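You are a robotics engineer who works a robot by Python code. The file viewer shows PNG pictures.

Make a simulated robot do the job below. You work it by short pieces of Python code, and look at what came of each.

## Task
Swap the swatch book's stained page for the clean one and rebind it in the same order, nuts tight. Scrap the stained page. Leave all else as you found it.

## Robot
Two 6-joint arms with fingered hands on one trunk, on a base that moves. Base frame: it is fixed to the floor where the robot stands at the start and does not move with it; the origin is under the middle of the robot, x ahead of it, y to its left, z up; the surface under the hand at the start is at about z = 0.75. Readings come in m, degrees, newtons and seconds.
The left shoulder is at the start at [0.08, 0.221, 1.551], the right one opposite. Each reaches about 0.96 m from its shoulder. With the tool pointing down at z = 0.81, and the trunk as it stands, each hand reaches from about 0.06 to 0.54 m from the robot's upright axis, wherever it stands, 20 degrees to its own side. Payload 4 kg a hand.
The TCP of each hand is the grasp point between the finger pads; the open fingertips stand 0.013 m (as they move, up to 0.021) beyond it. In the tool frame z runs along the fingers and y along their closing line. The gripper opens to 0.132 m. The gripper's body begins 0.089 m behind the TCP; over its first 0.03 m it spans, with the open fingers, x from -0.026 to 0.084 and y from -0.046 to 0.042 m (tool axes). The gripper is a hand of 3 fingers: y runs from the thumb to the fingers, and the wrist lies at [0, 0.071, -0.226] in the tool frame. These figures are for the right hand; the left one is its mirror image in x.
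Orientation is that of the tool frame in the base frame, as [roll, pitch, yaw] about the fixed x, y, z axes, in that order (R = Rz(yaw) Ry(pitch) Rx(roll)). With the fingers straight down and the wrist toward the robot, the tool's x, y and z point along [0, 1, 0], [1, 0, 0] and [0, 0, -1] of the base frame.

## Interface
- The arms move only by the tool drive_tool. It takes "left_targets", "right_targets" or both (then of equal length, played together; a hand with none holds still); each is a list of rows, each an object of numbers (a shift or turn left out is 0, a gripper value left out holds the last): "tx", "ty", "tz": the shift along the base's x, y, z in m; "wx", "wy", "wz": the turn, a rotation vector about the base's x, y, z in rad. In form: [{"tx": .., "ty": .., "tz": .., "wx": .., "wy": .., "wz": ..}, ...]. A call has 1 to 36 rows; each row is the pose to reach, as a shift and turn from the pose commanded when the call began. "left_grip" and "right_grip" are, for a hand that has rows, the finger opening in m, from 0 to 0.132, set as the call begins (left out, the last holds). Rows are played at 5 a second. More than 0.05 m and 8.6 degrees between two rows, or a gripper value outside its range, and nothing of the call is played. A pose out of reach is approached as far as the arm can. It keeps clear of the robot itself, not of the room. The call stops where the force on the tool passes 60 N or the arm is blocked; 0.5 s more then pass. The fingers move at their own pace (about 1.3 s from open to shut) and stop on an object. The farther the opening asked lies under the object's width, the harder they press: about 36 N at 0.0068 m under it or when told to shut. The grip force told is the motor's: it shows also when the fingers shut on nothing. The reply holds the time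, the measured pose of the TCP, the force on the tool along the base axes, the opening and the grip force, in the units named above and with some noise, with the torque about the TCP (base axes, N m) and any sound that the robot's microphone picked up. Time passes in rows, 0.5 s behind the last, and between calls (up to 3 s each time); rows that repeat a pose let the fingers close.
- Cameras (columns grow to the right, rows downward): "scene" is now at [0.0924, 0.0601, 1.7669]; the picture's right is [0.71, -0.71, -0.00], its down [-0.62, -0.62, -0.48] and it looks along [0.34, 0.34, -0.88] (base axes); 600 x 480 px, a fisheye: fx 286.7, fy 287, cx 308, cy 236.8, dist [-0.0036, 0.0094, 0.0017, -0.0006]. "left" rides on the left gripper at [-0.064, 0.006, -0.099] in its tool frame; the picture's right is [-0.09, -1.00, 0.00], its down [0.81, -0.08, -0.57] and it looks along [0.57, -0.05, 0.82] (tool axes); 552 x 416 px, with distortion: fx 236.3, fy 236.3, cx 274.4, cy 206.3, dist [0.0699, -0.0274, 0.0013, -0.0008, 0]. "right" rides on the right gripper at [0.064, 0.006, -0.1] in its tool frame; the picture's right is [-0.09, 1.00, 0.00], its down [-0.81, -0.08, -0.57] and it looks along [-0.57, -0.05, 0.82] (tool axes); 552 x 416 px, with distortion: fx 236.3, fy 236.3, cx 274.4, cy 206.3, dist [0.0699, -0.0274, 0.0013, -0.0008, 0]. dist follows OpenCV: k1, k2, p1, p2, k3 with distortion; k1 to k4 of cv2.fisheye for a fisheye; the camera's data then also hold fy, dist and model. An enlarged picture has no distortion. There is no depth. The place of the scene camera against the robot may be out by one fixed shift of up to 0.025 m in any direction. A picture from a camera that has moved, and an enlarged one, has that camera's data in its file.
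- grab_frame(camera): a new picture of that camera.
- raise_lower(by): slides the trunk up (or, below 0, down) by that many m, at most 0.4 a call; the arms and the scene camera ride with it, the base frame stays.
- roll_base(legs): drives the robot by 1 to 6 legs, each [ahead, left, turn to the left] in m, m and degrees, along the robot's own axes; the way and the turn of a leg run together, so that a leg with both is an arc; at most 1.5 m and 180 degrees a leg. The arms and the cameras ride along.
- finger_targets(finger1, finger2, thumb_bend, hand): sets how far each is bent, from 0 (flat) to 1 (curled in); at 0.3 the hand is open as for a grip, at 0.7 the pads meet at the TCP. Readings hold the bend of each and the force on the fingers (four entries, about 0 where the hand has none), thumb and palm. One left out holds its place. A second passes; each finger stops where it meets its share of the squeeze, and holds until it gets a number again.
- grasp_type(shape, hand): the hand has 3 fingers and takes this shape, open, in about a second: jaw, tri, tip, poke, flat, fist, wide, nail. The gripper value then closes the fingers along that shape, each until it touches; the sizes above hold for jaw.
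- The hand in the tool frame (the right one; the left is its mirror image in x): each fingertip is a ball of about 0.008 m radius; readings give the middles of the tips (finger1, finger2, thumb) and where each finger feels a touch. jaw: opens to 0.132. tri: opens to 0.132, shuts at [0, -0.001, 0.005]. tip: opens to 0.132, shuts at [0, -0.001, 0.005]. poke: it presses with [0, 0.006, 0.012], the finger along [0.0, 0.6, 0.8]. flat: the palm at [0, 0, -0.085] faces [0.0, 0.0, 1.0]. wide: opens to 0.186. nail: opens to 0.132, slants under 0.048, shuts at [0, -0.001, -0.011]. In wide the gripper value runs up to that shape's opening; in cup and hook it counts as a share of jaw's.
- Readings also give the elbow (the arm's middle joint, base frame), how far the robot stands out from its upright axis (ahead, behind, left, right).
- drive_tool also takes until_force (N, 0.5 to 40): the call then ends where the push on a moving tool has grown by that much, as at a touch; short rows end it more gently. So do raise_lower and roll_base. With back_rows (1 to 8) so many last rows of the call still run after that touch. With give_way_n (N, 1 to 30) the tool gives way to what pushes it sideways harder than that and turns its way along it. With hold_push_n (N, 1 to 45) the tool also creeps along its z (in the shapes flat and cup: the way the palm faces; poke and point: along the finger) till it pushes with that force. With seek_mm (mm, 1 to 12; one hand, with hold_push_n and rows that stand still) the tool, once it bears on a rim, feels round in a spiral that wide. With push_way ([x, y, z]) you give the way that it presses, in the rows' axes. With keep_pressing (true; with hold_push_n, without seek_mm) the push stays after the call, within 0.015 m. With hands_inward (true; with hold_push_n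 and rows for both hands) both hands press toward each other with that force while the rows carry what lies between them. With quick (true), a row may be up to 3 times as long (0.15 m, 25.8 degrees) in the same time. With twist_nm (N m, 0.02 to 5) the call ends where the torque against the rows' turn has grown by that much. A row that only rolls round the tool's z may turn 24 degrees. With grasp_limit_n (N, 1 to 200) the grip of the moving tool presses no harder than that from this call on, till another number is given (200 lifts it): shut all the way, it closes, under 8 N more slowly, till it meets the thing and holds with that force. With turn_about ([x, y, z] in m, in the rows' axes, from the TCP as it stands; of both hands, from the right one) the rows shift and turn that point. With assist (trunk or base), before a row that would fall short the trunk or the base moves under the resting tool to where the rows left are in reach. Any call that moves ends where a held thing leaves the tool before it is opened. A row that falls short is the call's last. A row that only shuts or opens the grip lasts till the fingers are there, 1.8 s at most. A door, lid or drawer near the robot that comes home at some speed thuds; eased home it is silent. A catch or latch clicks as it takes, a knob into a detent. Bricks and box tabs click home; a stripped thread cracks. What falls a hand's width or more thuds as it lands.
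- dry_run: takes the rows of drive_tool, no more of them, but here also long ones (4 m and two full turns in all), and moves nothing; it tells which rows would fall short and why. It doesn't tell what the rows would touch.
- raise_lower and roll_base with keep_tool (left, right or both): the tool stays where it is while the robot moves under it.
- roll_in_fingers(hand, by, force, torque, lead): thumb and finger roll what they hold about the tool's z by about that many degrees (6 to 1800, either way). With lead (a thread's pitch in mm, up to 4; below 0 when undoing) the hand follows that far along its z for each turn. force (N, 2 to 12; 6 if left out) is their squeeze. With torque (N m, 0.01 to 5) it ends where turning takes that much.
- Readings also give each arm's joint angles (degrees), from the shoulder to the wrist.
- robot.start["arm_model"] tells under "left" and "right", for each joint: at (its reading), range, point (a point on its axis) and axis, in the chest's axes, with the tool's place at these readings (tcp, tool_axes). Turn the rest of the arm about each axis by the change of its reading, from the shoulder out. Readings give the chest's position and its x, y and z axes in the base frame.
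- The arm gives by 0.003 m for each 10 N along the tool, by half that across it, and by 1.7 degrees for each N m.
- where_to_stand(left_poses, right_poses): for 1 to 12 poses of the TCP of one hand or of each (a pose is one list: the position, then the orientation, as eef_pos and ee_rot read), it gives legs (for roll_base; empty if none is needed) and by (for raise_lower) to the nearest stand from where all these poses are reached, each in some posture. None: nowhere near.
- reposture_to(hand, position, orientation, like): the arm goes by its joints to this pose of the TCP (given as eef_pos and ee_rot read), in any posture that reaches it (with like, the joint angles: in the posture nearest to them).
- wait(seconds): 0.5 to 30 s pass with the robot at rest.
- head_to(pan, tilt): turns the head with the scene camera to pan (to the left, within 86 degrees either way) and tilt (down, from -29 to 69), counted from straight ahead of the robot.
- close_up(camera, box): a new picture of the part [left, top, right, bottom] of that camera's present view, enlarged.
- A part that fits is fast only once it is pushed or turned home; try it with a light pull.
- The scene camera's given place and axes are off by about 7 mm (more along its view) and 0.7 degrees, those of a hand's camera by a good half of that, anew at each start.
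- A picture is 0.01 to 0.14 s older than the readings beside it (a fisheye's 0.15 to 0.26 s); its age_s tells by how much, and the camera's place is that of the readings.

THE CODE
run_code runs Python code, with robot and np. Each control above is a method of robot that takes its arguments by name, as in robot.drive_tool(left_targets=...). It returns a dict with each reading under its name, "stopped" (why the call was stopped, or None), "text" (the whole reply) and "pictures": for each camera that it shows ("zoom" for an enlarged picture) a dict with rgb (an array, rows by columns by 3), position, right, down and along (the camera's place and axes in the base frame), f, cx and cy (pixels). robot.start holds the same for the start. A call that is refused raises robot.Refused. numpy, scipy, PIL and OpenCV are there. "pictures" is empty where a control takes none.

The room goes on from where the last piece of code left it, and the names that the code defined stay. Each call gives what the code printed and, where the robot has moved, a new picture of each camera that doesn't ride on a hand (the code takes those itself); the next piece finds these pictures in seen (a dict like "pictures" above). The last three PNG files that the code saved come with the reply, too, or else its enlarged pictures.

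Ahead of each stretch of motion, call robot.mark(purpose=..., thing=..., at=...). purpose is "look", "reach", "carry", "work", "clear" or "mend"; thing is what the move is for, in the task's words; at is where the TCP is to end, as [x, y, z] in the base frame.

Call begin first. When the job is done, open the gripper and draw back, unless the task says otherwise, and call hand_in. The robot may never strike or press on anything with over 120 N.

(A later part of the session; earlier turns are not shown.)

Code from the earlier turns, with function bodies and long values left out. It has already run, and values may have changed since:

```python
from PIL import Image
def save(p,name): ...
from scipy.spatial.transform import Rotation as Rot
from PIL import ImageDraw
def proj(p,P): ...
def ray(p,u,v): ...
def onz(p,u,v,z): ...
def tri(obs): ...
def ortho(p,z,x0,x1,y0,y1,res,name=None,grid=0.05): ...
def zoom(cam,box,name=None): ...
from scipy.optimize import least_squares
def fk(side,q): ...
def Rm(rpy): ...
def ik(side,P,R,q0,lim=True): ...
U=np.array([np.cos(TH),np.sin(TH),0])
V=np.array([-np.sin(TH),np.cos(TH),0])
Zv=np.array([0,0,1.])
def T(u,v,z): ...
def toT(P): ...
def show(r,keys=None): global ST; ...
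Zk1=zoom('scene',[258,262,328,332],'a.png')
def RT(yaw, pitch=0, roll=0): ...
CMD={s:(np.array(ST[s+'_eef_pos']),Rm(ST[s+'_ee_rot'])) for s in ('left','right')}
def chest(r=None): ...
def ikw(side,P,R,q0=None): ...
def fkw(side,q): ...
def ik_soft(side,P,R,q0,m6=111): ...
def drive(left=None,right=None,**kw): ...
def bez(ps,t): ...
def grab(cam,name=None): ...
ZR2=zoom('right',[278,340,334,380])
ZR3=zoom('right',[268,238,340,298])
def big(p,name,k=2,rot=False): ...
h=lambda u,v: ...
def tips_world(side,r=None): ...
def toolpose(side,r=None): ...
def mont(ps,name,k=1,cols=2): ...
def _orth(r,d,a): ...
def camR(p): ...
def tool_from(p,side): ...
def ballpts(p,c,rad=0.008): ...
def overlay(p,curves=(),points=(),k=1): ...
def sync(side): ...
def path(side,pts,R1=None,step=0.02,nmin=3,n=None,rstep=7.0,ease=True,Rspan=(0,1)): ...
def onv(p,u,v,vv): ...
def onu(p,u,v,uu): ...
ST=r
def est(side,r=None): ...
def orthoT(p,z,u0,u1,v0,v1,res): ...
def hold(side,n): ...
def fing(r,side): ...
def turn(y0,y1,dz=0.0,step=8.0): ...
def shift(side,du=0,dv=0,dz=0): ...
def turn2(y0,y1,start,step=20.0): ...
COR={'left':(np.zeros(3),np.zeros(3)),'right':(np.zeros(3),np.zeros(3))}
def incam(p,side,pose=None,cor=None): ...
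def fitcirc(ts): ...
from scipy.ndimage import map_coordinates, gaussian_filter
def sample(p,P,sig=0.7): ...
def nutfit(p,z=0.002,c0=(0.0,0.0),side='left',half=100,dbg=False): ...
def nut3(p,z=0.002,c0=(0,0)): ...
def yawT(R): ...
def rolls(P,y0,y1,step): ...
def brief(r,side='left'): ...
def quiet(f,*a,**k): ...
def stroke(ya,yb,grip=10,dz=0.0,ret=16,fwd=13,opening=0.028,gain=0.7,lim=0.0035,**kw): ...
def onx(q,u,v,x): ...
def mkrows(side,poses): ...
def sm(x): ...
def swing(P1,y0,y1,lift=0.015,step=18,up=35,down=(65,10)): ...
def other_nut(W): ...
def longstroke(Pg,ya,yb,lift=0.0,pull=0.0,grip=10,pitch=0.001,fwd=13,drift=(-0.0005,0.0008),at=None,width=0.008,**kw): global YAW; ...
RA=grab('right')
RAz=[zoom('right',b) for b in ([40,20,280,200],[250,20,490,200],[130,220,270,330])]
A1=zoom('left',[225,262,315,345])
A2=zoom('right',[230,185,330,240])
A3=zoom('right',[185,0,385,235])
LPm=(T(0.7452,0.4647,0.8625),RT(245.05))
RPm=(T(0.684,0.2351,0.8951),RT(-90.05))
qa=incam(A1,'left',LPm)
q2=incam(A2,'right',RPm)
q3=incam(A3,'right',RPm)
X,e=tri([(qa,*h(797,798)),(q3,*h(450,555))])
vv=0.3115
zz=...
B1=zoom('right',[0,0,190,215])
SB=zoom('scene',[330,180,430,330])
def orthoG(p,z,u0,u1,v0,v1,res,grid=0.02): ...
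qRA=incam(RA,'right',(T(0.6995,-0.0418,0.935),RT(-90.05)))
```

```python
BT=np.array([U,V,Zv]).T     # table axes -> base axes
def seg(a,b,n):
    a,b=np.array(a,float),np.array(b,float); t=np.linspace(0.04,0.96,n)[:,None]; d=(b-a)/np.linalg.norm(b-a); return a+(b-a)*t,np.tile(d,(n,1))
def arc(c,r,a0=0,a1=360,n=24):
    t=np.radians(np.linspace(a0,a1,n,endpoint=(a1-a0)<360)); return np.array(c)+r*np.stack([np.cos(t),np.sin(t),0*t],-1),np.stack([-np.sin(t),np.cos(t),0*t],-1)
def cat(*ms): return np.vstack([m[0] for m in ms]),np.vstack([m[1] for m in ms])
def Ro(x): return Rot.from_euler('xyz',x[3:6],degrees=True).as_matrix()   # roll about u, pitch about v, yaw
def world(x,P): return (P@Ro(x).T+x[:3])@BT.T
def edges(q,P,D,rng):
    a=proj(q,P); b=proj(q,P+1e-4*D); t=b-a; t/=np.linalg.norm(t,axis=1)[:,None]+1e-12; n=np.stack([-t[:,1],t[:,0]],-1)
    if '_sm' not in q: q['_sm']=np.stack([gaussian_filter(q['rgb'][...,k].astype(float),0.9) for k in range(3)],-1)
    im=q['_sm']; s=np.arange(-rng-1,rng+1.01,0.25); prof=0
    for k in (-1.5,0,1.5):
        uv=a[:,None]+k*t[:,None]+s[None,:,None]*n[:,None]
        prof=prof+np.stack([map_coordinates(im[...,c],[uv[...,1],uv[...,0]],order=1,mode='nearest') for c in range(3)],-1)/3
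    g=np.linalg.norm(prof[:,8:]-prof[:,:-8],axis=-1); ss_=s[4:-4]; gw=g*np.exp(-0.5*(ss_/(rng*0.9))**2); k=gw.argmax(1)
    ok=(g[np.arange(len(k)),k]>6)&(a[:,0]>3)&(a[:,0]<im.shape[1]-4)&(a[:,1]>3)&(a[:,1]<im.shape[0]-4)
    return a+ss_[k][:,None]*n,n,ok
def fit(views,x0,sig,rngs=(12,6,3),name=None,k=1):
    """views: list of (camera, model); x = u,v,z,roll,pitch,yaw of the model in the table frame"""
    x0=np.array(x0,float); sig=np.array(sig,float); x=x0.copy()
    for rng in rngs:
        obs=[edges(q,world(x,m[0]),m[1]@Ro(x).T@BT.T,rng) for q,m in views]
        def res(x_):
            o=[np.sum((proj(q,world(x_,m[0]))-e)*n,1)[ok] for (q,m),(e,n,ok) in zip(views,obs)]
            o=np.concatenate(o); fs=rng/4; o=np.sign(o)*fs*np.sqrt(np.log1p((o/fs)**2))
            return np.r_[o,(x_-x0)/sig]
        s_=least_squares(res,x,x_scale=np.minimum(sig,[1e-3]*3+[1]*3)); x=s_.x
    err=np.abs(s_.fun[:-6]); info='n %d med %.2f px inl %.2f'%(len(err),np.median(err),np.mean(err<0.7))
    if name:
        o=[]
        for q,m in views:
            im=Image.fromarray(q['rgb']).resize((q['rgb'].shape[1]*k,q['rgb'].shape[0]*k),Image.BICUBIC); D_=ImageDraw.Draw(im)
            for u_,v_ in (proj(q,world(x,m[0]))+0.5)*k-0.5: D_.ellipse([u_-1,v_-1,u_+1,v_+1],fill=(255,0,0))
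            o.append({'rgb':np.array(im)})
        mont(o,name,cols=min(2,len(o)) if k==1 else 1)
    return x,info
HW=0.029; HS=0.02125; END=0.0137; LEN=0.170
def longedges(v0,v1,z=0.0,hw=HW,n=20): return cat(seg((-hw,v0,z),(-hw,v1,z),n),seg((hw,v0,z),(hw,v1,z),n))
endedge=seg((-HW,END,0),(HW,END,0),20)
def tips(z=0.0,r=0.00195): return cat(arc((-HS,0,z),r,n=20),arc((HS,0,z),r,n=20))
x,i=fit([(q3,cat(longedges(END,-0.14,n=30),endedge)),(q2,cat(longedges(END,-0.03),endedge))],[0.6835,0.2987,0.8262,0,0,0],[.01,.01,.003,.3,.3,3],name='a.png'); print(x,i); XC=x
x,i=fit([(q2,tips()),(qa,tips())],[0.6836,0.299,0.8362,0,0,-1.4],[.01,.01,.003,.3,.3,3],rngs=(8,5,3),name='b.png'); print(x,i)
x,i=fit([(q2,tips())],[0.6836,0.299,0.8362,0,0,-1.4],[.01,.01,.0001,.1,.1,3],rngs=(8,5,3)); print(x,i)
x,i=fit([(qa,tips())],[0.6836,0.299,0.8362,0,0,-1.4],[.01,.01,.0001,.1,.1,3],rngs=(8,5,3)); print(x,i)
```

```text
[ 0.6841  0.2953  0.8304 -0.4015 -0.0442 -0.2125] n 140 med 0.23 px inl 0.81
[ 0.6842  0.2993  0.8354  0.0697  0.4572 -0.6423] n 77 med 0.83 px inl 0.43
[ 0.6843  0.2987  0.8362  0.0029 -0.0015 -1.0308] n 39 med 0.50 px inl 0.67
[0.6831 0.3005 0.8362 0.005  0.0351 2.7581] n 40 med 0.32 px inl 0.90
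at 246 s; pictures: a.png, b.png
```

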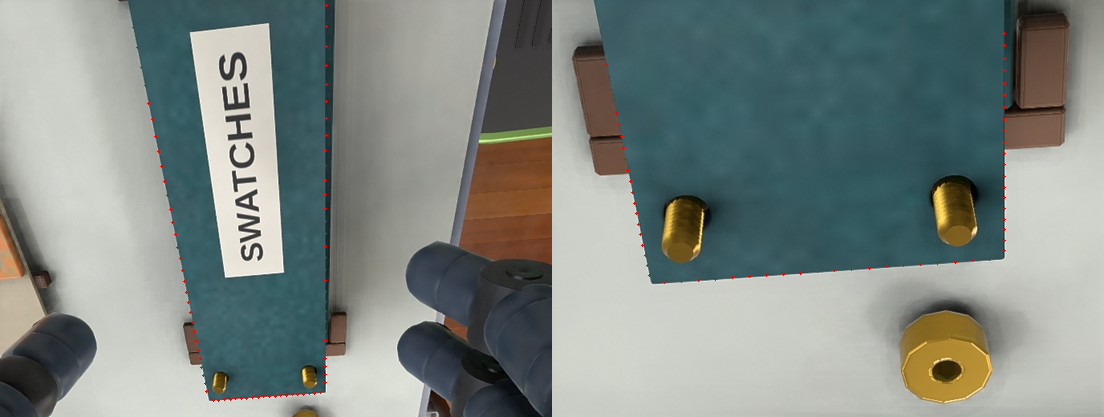

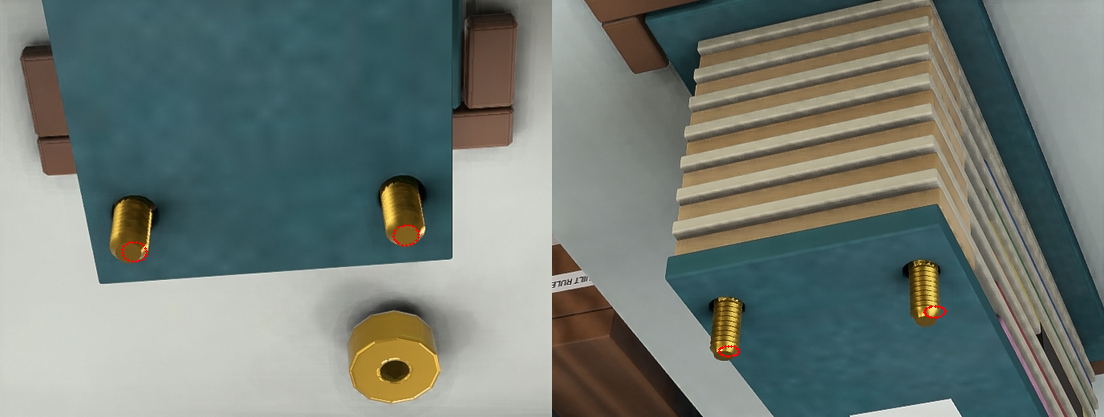

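```python
def widthfit(q,z,v0,v1,u0=0.6835,rng=8):
    out=[]
    for sgn in (-1,1):
        uu=u0+sgn*0.0295
        for rg in (rng,4):
            P,D=seg((uu,v0,z),(uu,v1,z),25); e,n,ok=edges(q,P@BT.T,D@BT.T,rg); W=np.array([toT(onz(q,*p_,z)) for p_ in e[ok]]); uu=np.median(W[:,0])
        out.append(uu)
    return out,out[1]-out[0]
pose1=(T(0.7,-0.042,0.902),RT(-90.05))
for nm,q,v0,v1 in (('ZR2',incam(ZR2,'right',pose1),0.262,0.305),('ZR3',incam(ZR3,'right',pose1),0.144,0.152),('Zk1',dict(Zk1),0.16,0.28),('q2',q2,0.27,0.31),('q3',q3,0.17,0.25),('qa',qa,0.28,0.31)):
    print(nm,widthfit(q,0.8265,v0,v1,0.682 if nm in('Zk1','ZR3') else 0.6835))
q=incam(ZR2,'right',pose1); print(toT(onz(q,*h(816,512),0.8425)),toT(onz(q,*h(254,529),0.8425)))
print(toT(onz(Zk1,151.5,140.5,0.8445))-toT(onz(Zk1,123,227,0.8445)))
print(toT(onz(qa,*h(342,710),0.8362)),toT(onz(qa,*h(747,641),0.8362)),toT(onz(q2,*h(812,472),0.8362)),toT(onz(q2,*h(256,505),0.8362)))
```

```text
ZR2 ([np.float64(0.6541904799551741), np.float64(0.7130775499677009)], np.float64(0.0588870700125268))
ZR3 ([np.float64(0.6516356773008105), np.float64(0.7106723350034164)], np.float64(0.05903665770260591))
Zk1 ([np.float64(0.6503337620011463), np.float64(0.7120644365057751)], np.float64(0.06173067450462877))
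q2 ([np.float64(0.6547024513960102), np.float64(0.7139843403023318)], np.float64(0.05928188890632158))
q3 ([np.float64(0.6523520486049679), np.float64(0.7138959146112717)], np.float64(0.06154386600630379))
qa ([np.float64(0.6541253625555675), np.float64(0.7126827264550593)], np.float64(0.05855736389949173))
[0.6625 0.3025 0.8425] [0.7052 0.3015 0.8425]
[ 0.042  -0.0008  0.    ]
[0.6618 0.2997 0.8362] [0.7033 0.2984 0.8362] [0.6631 0.2991 0.8362] [0.7064 0.2983 0.8362]
at 246 s; pictures: none, as the robot has not moved
```

```python
HW=0.0295; HS=0.0212; endedge=seg((-HW,END,0),(HW,END,0),20)
G=(0.683,0.245,0.8308)
robot.mark(purpose='reach',thing='front cover',at=T(*G).tolist())
r=drive(right=path('right',[G],RT(-90.2),step=0.015)+[(T(*G),RT(-90.2))],right_grip=0.070); fing(r,'right')
C1=zoom('right',[130,90,430,310]); big(C1,'a.png'); C2=zoom('left',[215,280,365,385]); big(C2,'b.png'); print(toT(tool_from(C1,'right')[0]))
```

```text
t 247.3 stopped: None
R T [0.6827 0.2467 0.8314] rot [179.9, -0.1, -80.1] F [-0.3, 0.2, 0.0] M [-0.02, -0.02, 0.0] w 0.0686 gf 0.1 q [-51.1, 20.1, 0.0, 88.9, -30.8, -82.7, -131.5]
  tips [[0.0119, 0.0421, 0.0055], [-0.0115, 0.0415, 0.0053], [-0.0001, -0.0437, 0.0041]] ff [0.0, 0.0, 0.0, 0.1, 0.1, 0.1] touch None meanF None {}
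[0.6826 0.247  0.8307]
at 247 s; pictures: scene, a.png, b.png
```

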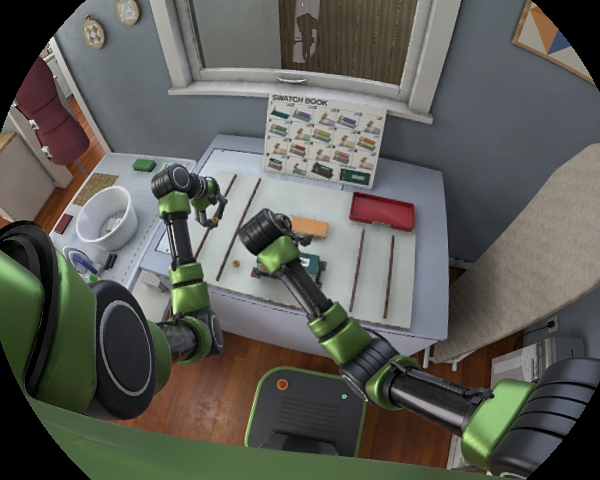

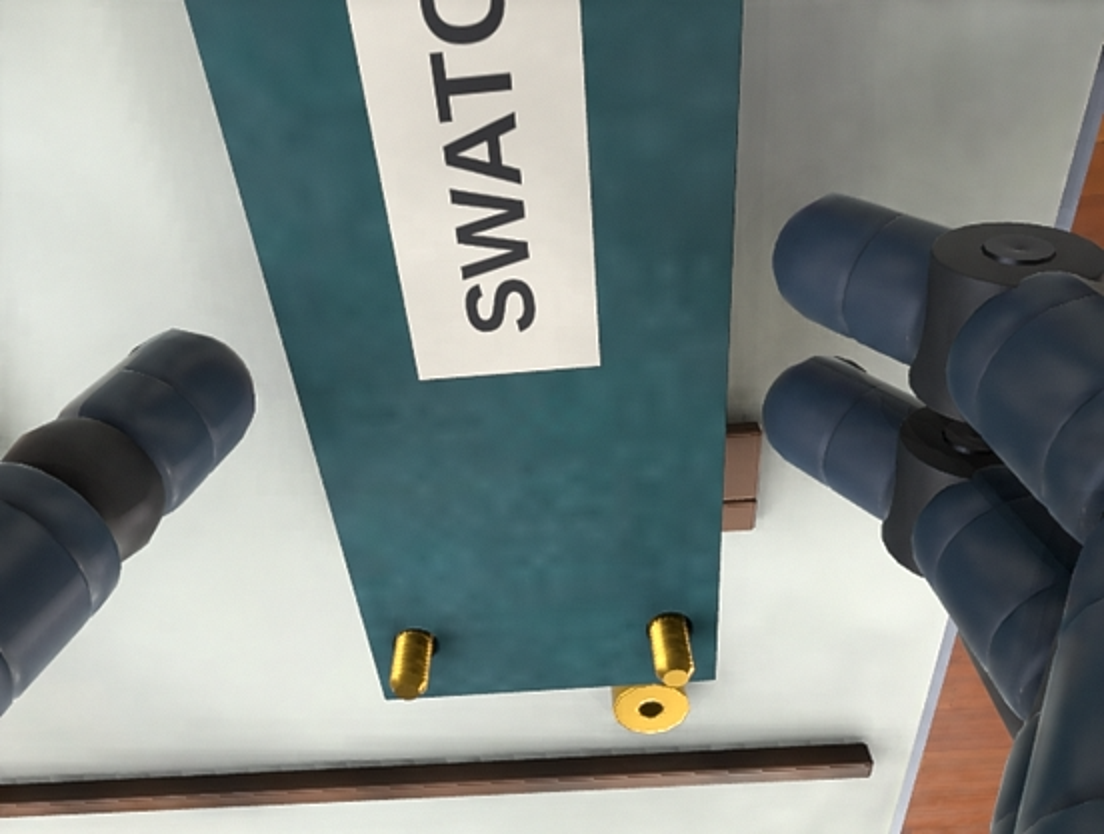

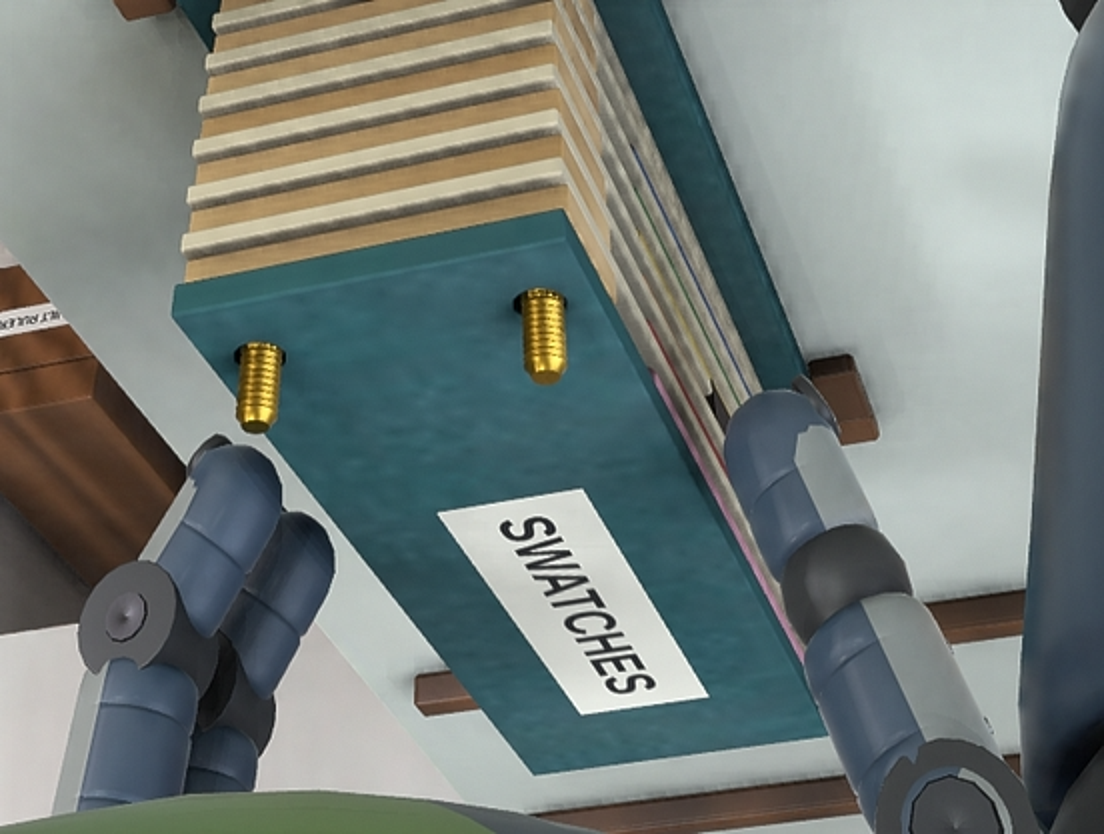

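```python
def rq(p): return incam(p,'right',CMD['right'])
def lq(p): return incam(p,'left',LPm)
x,i=fit([(rq(C1),cat(longedges(END,-0.075,n=30),endedge))],[0.6835,0.297,0.8262,0,0,0],[.01,.01,.003,.1,.1,3]); print(x,i,'tool z',CMD['right'][0][2]-x[2])
q=lq(C2); Pm=T(0.6827,0.2468,0.831); R=CMD['right'][1]
big(overlay(q,[ballpts(q,Pm+R@np.array(t)) for t in ST['right_fingertips']]),'a.png')
r=drive(right=hold('right',4),right_grip=0.050,grasp_limit_n=5); fing(r,'right')
C3=zoom('right',[130,90,430,310]); C4=zoom('left',[215,280,365,385]); big(C4,'b.png')
x,i=fit([(rq(C3),cat(longedges(END,-0.025,n=15),longedges(-0.075,-0.09,n=10),endedge))],x,[.01,.01,.003,.1,.1,3],name='c.png',k=2); print(x,i)
```

```text
[ 0.6842  0.2941  0.8298 -0.0187  0.0133 -0.2587] n 80 med 0.18 px inl 0.99 tool z 0.0009773367230980767
t 249.0 stopped: None
R T [0.6827 0.2466 0.8312] rot [-180.0, -0.1, -80.1] F [0.7, -0.1, -0.3] M [-0.01, -0.02, 0.0] w 0.0549 gf 5.1 q [-51.1, 20.1, 0.0, 88.9, -30.7, -82.6, -131.5]
  tips [[0.0118, 0.0354, 0.0047], [-0.0114, 0.0347, 0.0049], [0.0002, -0.0366, 0.0041]] ff [2.5, 2.5, 0.1, 0.1, 5.0, 0.1] touch [[0.0119, 0.0294, 0.0056], [-0.0123, 0.0296, 0.0052], [0.0001, -0.0285, 0.0043]] meanF [0.03, 0.09, -0.12] {}
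[ 0.6844  0.2942  0.8302 -0.0462  0.0235 -0.256 ] n 70 med 0.18 px inl 0.99
at 249 s; pictures: scene, a.png, b.png, c.png
```

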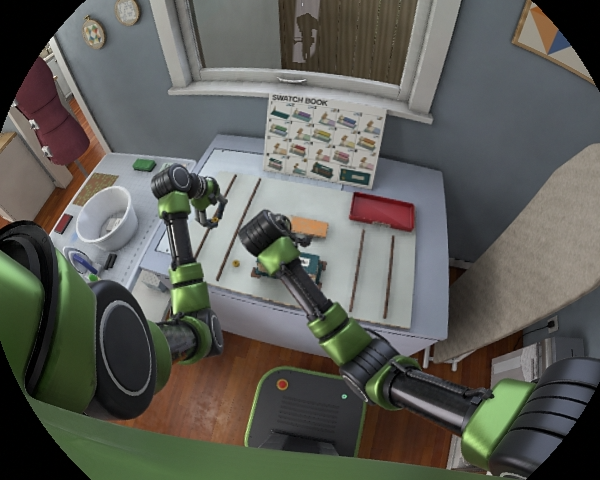

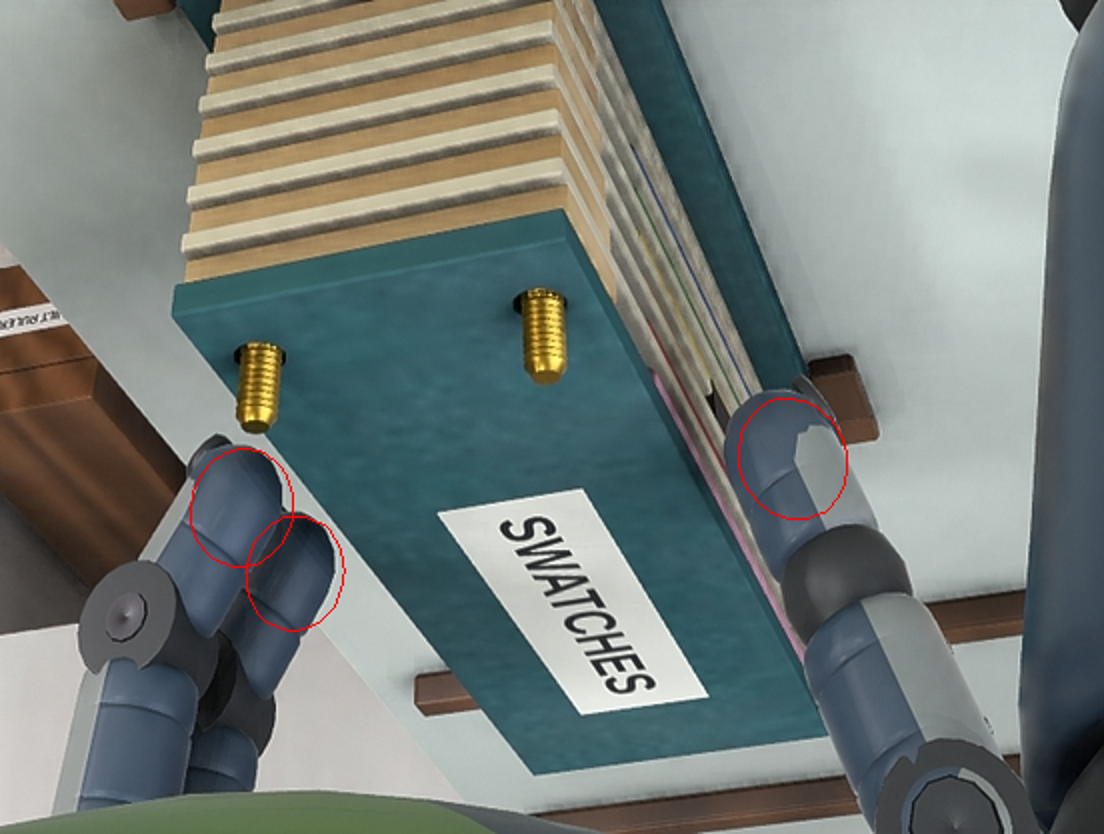

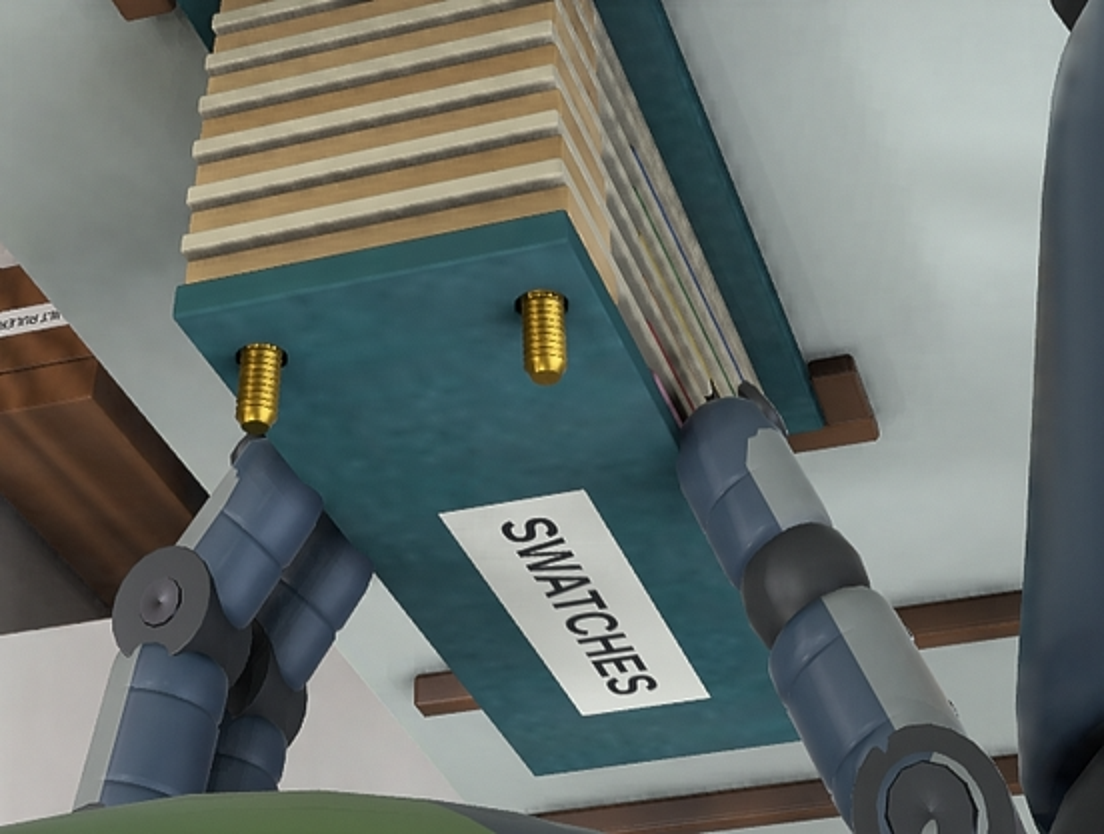

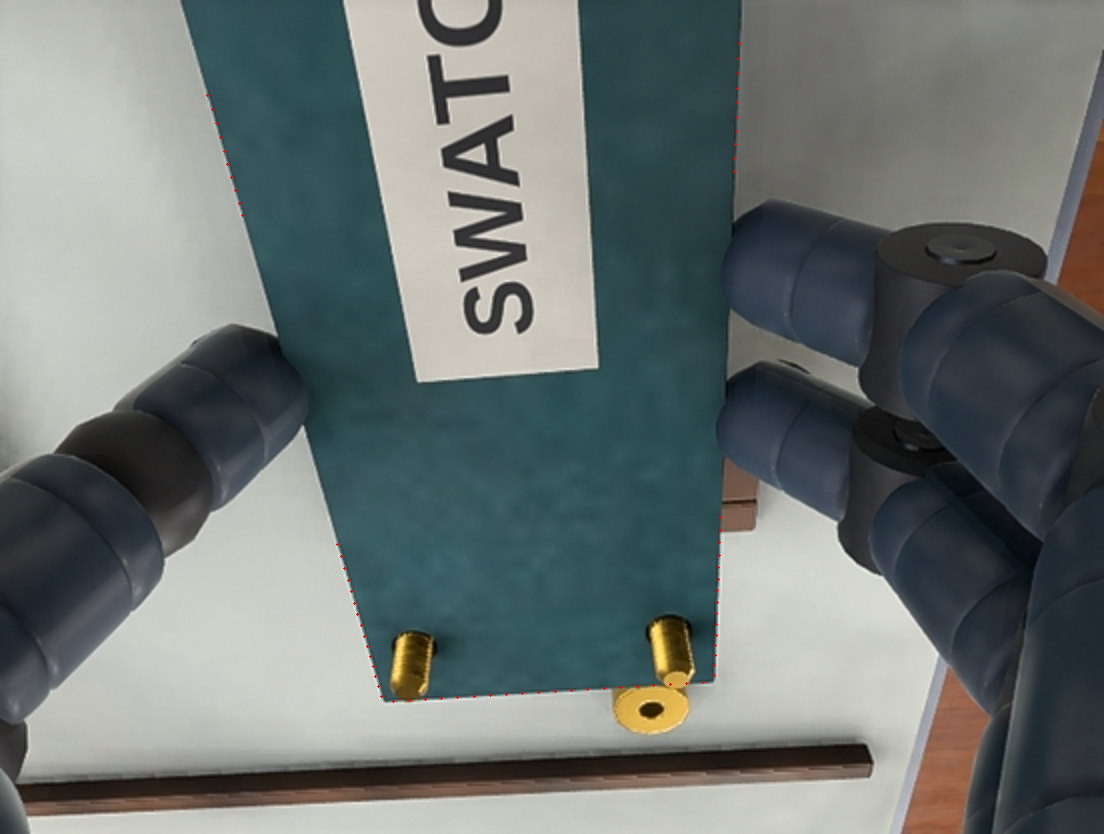

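```python
COR['right']=(np.array([-0.0038,0.003,0.0011]),np.zeros(3))
RB=[130,90,430,310]; LB=[215,280,365,385]
def lift(side,dzs):
    P,R=CMD[side]; return [(P+[0,0,d],R) for d in dzs]
robot.mark(purpose='carry',thing='front cover',at=T(0.814,-0.008,0.774).tolist())
r=drive(right=lift('right',[0.0015,0.004,0.008,0.013,0.018,0.021])); fing(r,'right')
C5=zoom('right',RB); C6=zoom('left',LB); big(C6,'b.png')
COVM=cat(longedges(END,-0.025,n=15),longedges(-0.075,-0.09,n=10),endedge)
x,i=fit([(rq(C5),COVM)],[0.683,0.296,CMD['right'][0][2]-0.0035,0,0,-0.25],[.01,.01,.003,1,1,3],name='a.png',k=2); print(x,i)
```

```text
t 250.4 stopped: None
R T [0.6834 0.2461 0.8512] rot [-180.0, -0.1, -80.1] F [-0.7, 0.0, -0.3] M [-0.02, 0.0, -0.01] w 0.055 gf 5.0 q [-51.1, 20.8, 0.0, 91.3, -30.5, -85.2, -133.1]
  tips [[0.0118, 0.0354, 0.0047], [-0.0114, 0.0347, 0.0049], [0.0002, -0.0366, 0.0041]] ff [2.4, 2.6, 0.0, 0.0, 5.0, 0.0] touch [[0.0126, 0.0288, 0.0055], [-0.0118, 0.0287, 0.0046], [-0.0001, -0.0297, 0.0037]] meanF None {}
[ 0.6831  0.298   0.8496  0.7919  0.5024 -0.261 ] n 70 med 0.04 px inl 1.00
at 250 s; pictures: scene, b.png, a.png
```

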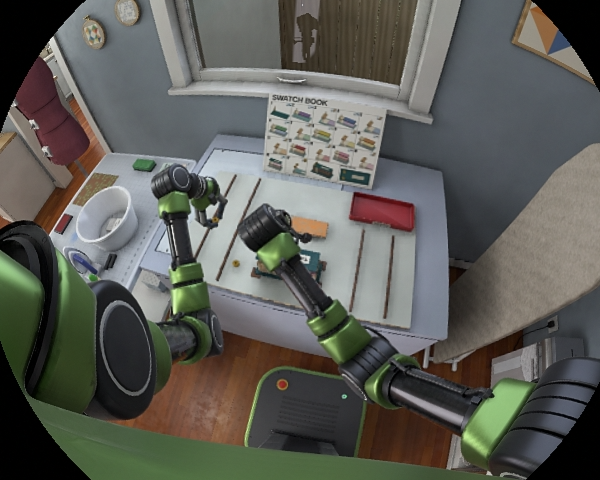

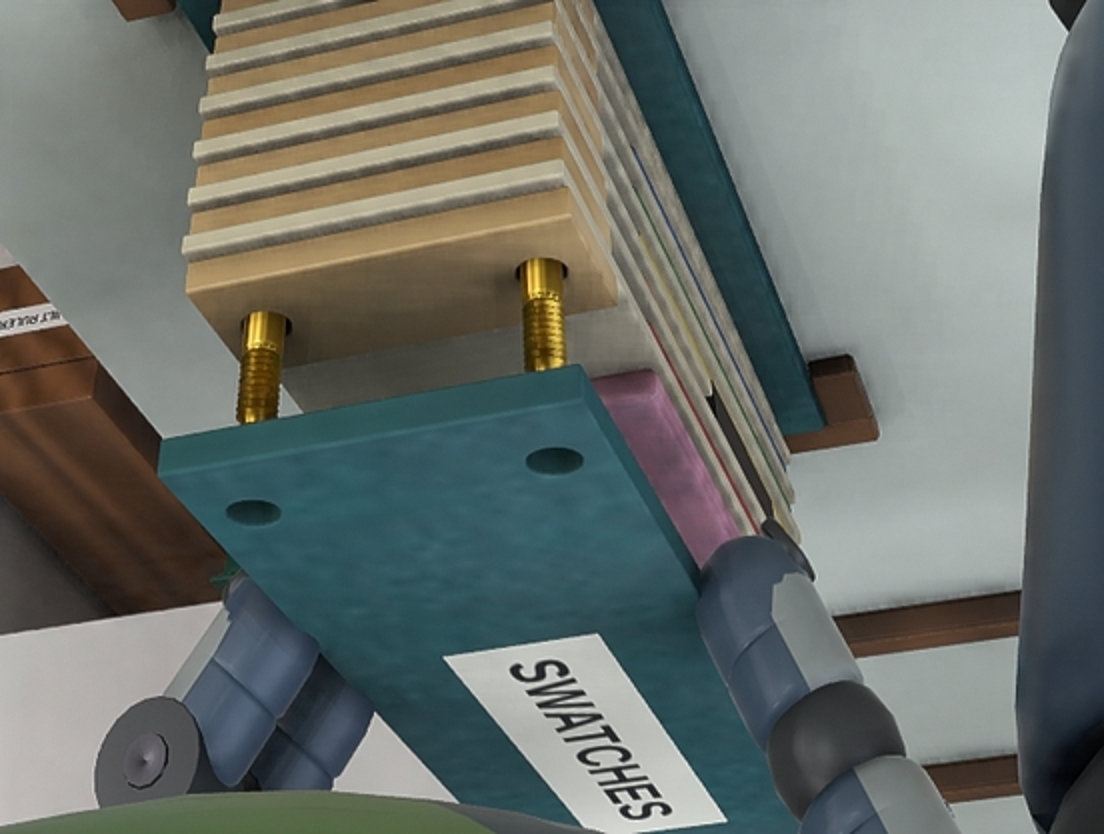

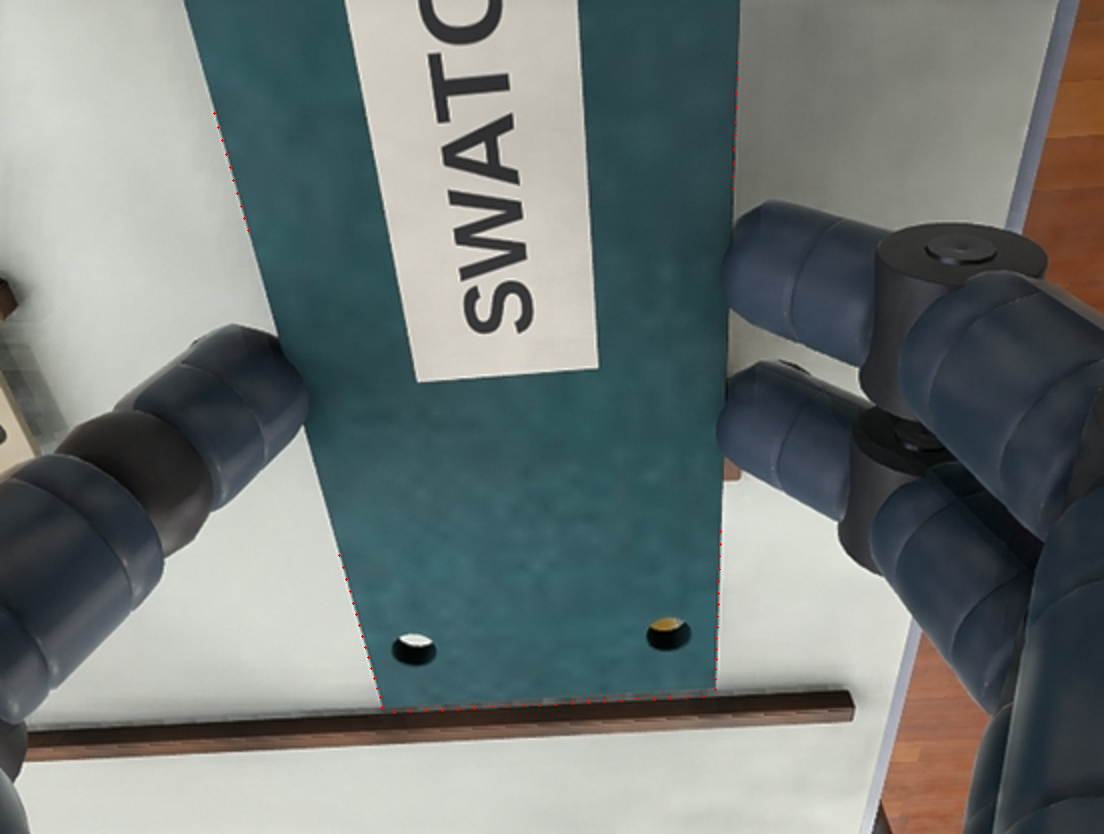

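```python
D1=zoom('left',[45,85,115,135]); D2=zoom('right',[300,270,370,320]); D3=zoom('left',[215,235,310,285]); D4=zoom('scene',[372,295,402,325]); mont([D1,D2,D3],'a.png'); save(D4,'b.png')
```

```text
at 250 s; pictures: a.png, b.png
```

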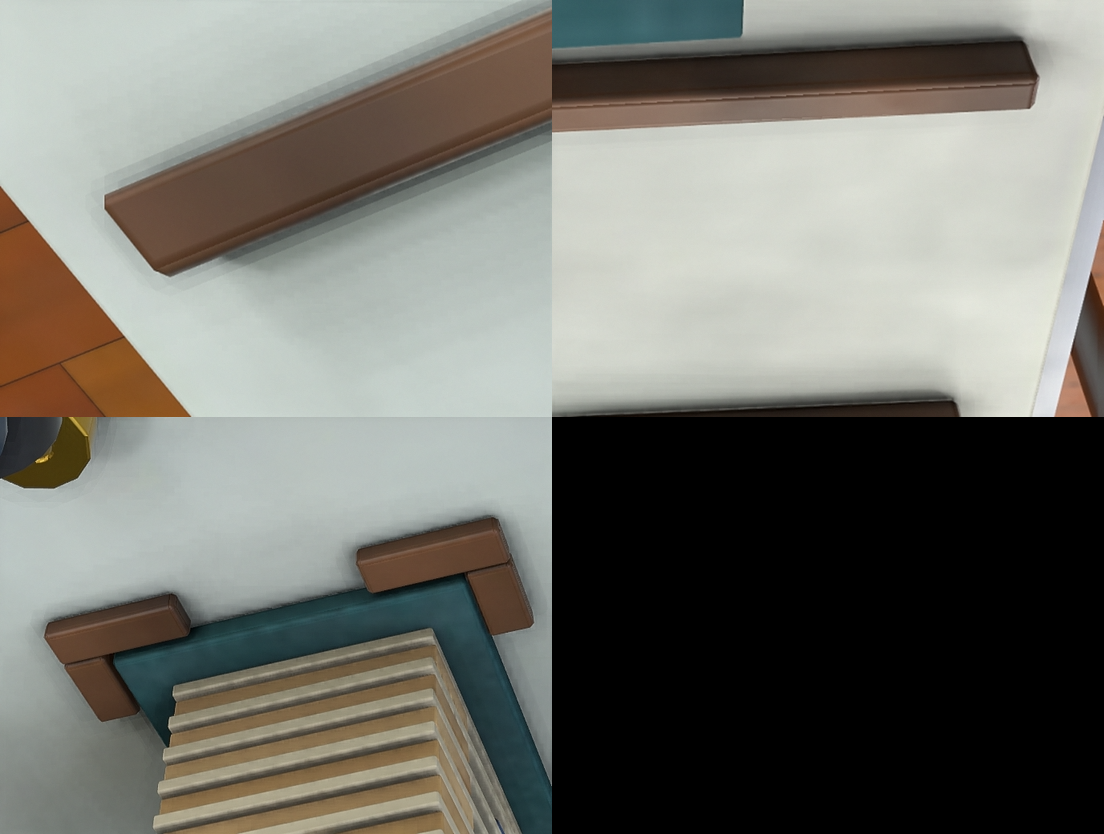

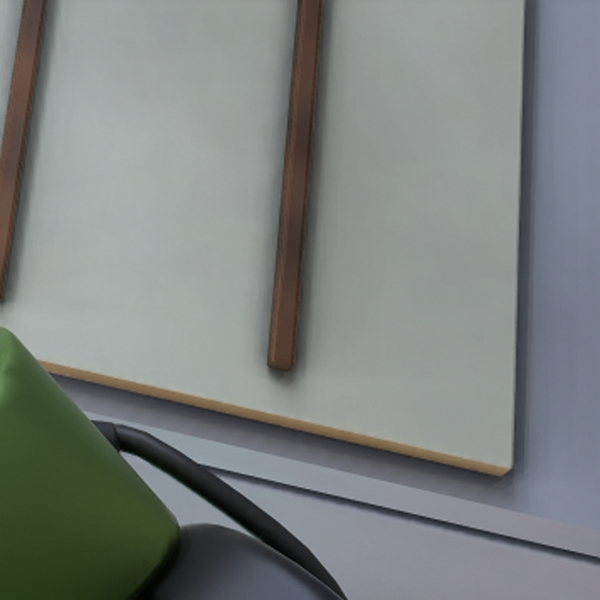

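```python
q=rq(D2); b=onz(q,300,49,0.7598); t1=onv(q,300,87,toT(b)[1]); t2=onz(q,300,117,t1[2]); print(toT(b),toT(t1),toT(t2))
SL={'cover':0.814,'pink':0.721,'red':0.628}; VR=-0.008
c=toT(CMD['right'][0])
ps=path('right',[(c[0]+0.005,c[1]-0.012,0.862),(0.78,0.05,0.86),(SL['cover'],VR,0.84),(SL['cover'],VR,0.786)],RT(-90.7),step=0.025)
d=robot.dry_run(right_targets=mkrows('right',ps))['text']; print(len(ps),d[:150])
if 'every row' in d:
    r=drive(right=ps); fing(r,'right')
    C7=zoom('right',RB); x,i=fit([(rq(C7),COVM)],[SL['cover'],VR+0.053,CMD['right'][0][2]-0.0025,0.8,0,-0.75],[.01,.01,.003,1,1,3]); print(x,i); grab('right','a.png'); zoom('scene',[335,205,415,285],'b.png')
```

```text
[0.6192 0.4266 0.7598] [0.6207 0.4266 0.7668] [0.6203 0.4338 0.7668]
19 every row is in reach
right fingertips at the last pose, as now bent (base frame): [[0.771, 0.116, 0.782], [0.767, 0.14, 0.782], [0.839, 0.139, 0.783]
t 254.7 stopped: None
R T [ 0.8156 -0.0086  0.7872] rot [179.9, -0.1, -80.6] F [-0.6, 0.4, -0.1] M [0.0, 0.01, -0.02] w 0.055 gf 4.6 q [-16.9, 13.1, 0.0, 91.1, -12.6, -66.1, -160.8]
  tips [[0.0118, 0.0354, 0.0047], [-0.0114, 0.0347, 0.0049], [0.0002, -0.0366, 0.0041]] ff [2.4, 2.6, 0.0, 0.1, 4.9, 0.0] touch [[0.0125, 0.0285, 0.0054], [-0.0116, 0.0289, 0.0052], [0.001, -0.0285, 0.0038]] meanF None {}
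[ 0.8145  0.043   0.7841  1.2274  0.0812 -0.7471] n 70 med 0.07 px inl 1.00
at 255 s; pictures: scene, a.png, b.png
```

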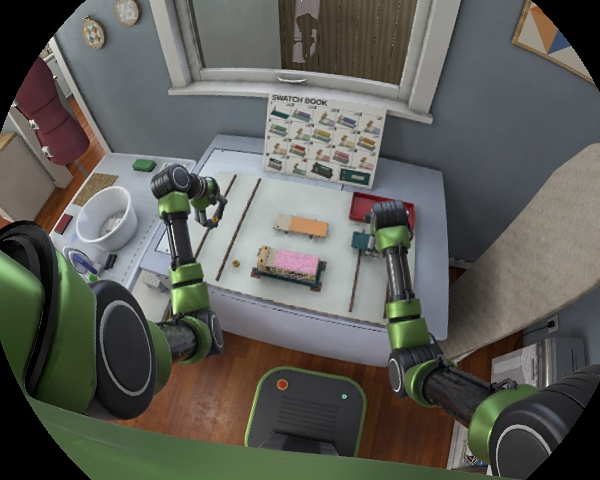

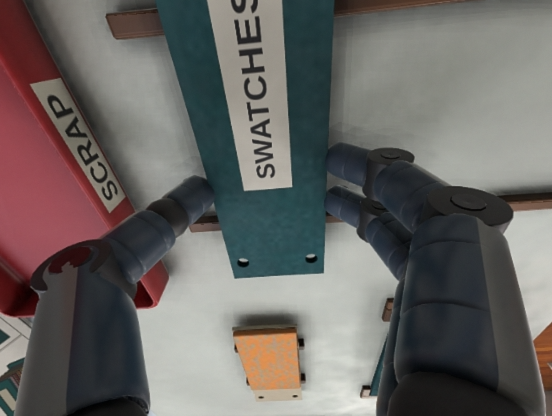

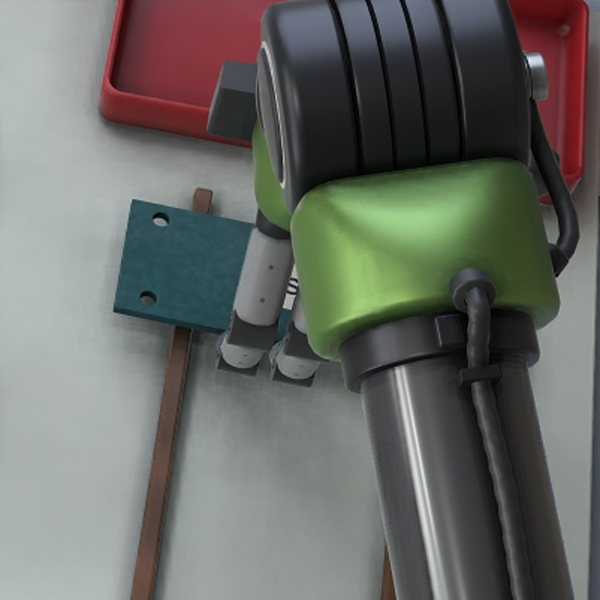

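```python
P,R=CMD['right']; dz=0.7757-P[2]
r=drive(right=lift('right',[dz*0.45,dz*0.8,dz,dz])); fing(r,'right')
C7=zoom('right',RB); x,i=fit([(rq(C7),COVM)],[SL['cover'],VR+0.052,CMD['right'][0][2]-0.0025,0.4,0,-0.75],[.01,.01,.003,1,1,3]); print(x,i)
```

```text
t 255.7 stopped: None
R T [ 0.8156 -0.0094  0.7786] rot [180.0, -0.1, -80.6] F [-0.6, 0.2, 1.3] M [-0.02, 0.0, 0.0] w 0.055 gf 5.3 q [-16.9, 13.1, 0.0, 89.7, -12.8, -64.6, -160.5]
  tips [[0.0118, 0.0354, 0.0047], [-0.0114, 0.0347, 0.0049], [0.0002, -0.0366, 0.0041]] ff [2.5, 2.7, 0.0, 0.1, 5.3, 0.0] touch [[0.0112, 0.0291, 0.005], [-0.0123, 0.0294, 0.0041], [0.0005, -0.0288, 0.0042]] meanF None {}
[ 0.8144  0.0428  0.7733 -0.3487 -0.1251 -0.8425] n 70 med 0.22 px inl 0.99
at 256 s; pictures: scene, 305_zoom.png
```

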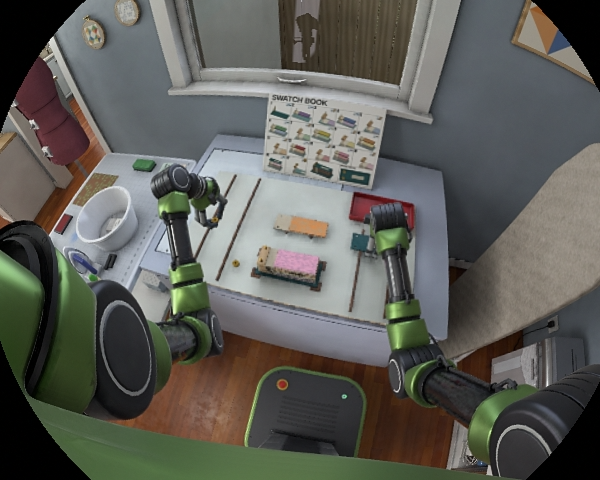

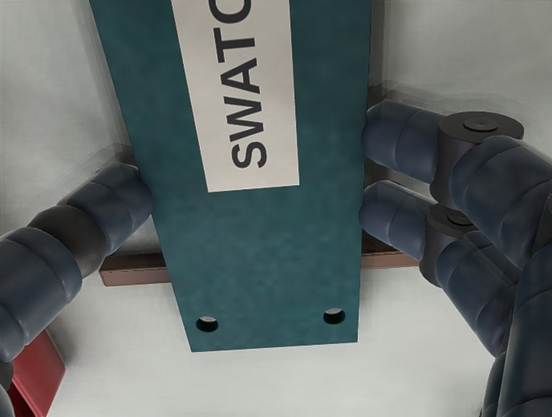

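```python
DOWN={'cover':CMD['right']}
robot.mark(purpose='clear',thing='front cover',at=T(0.814,VR,0.80).tolist())
r=quiet(drive,right=lift('right',[0.0005]),right_grip=0.070)
C7=zoom('right',RB); x,i=fit([(rq(C7),cat(longedges(END,-0.075,n=30),endedge))],x,[.01,.01,.003,1,1,3]); print('released',x,i)
E1=zoom('scene',[245,205,335,295],'a.png'); E2=zoom('left',LB); big(E2,'b.png')
G=(0.683,0.245,0.8229)
robot.mark(purpose='reach',thing='pink page with its spacer',at=T(*G).tolist())
def goto(pts,yaw,step=0.028,**kw):
    ps=path('right',pts,RT(yaw),step=step,Rspan=(0.15,0.85)); ps.append(ps[-1]); return drive(right=ps,**kw)
r=goto([(0.814,VR,0.845),(0.70,0.19,0.868),(G[0],G[1],0.866),G],-90.5); fing(r,'right')
C1=zoom('right',RB); big(C1,'c.png')
```

```text
released [ 0.8142  0.0433  0.7755 -0.1308 -0.1447 -0.7499] n 80 med 0.06 px inl 0.96
t 261.4 stopped: None
R T [0.6841 0.2447 0.8255] rot [179.9, -0.1, -80.6] F [0.1, -0.9, -0.3] M [0.03, 0.0, -0.01] w 0.0691 gf 0.0 q [-51.0, 19.9, 0.0, 88.0, -30.9, -81.8, -130.6]
  tips [[0.0129, 0.0424, 0.0054], [-0.0118, 0.043, 0.0047], [0.0, -0.0435, 0.0044]] ff [0.0, 0.1, 0.0, 0.1, 0.0, 0.0] touch None meanF None {}
at 261 s; pictures: scene, a.png, b.png, c.png
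```

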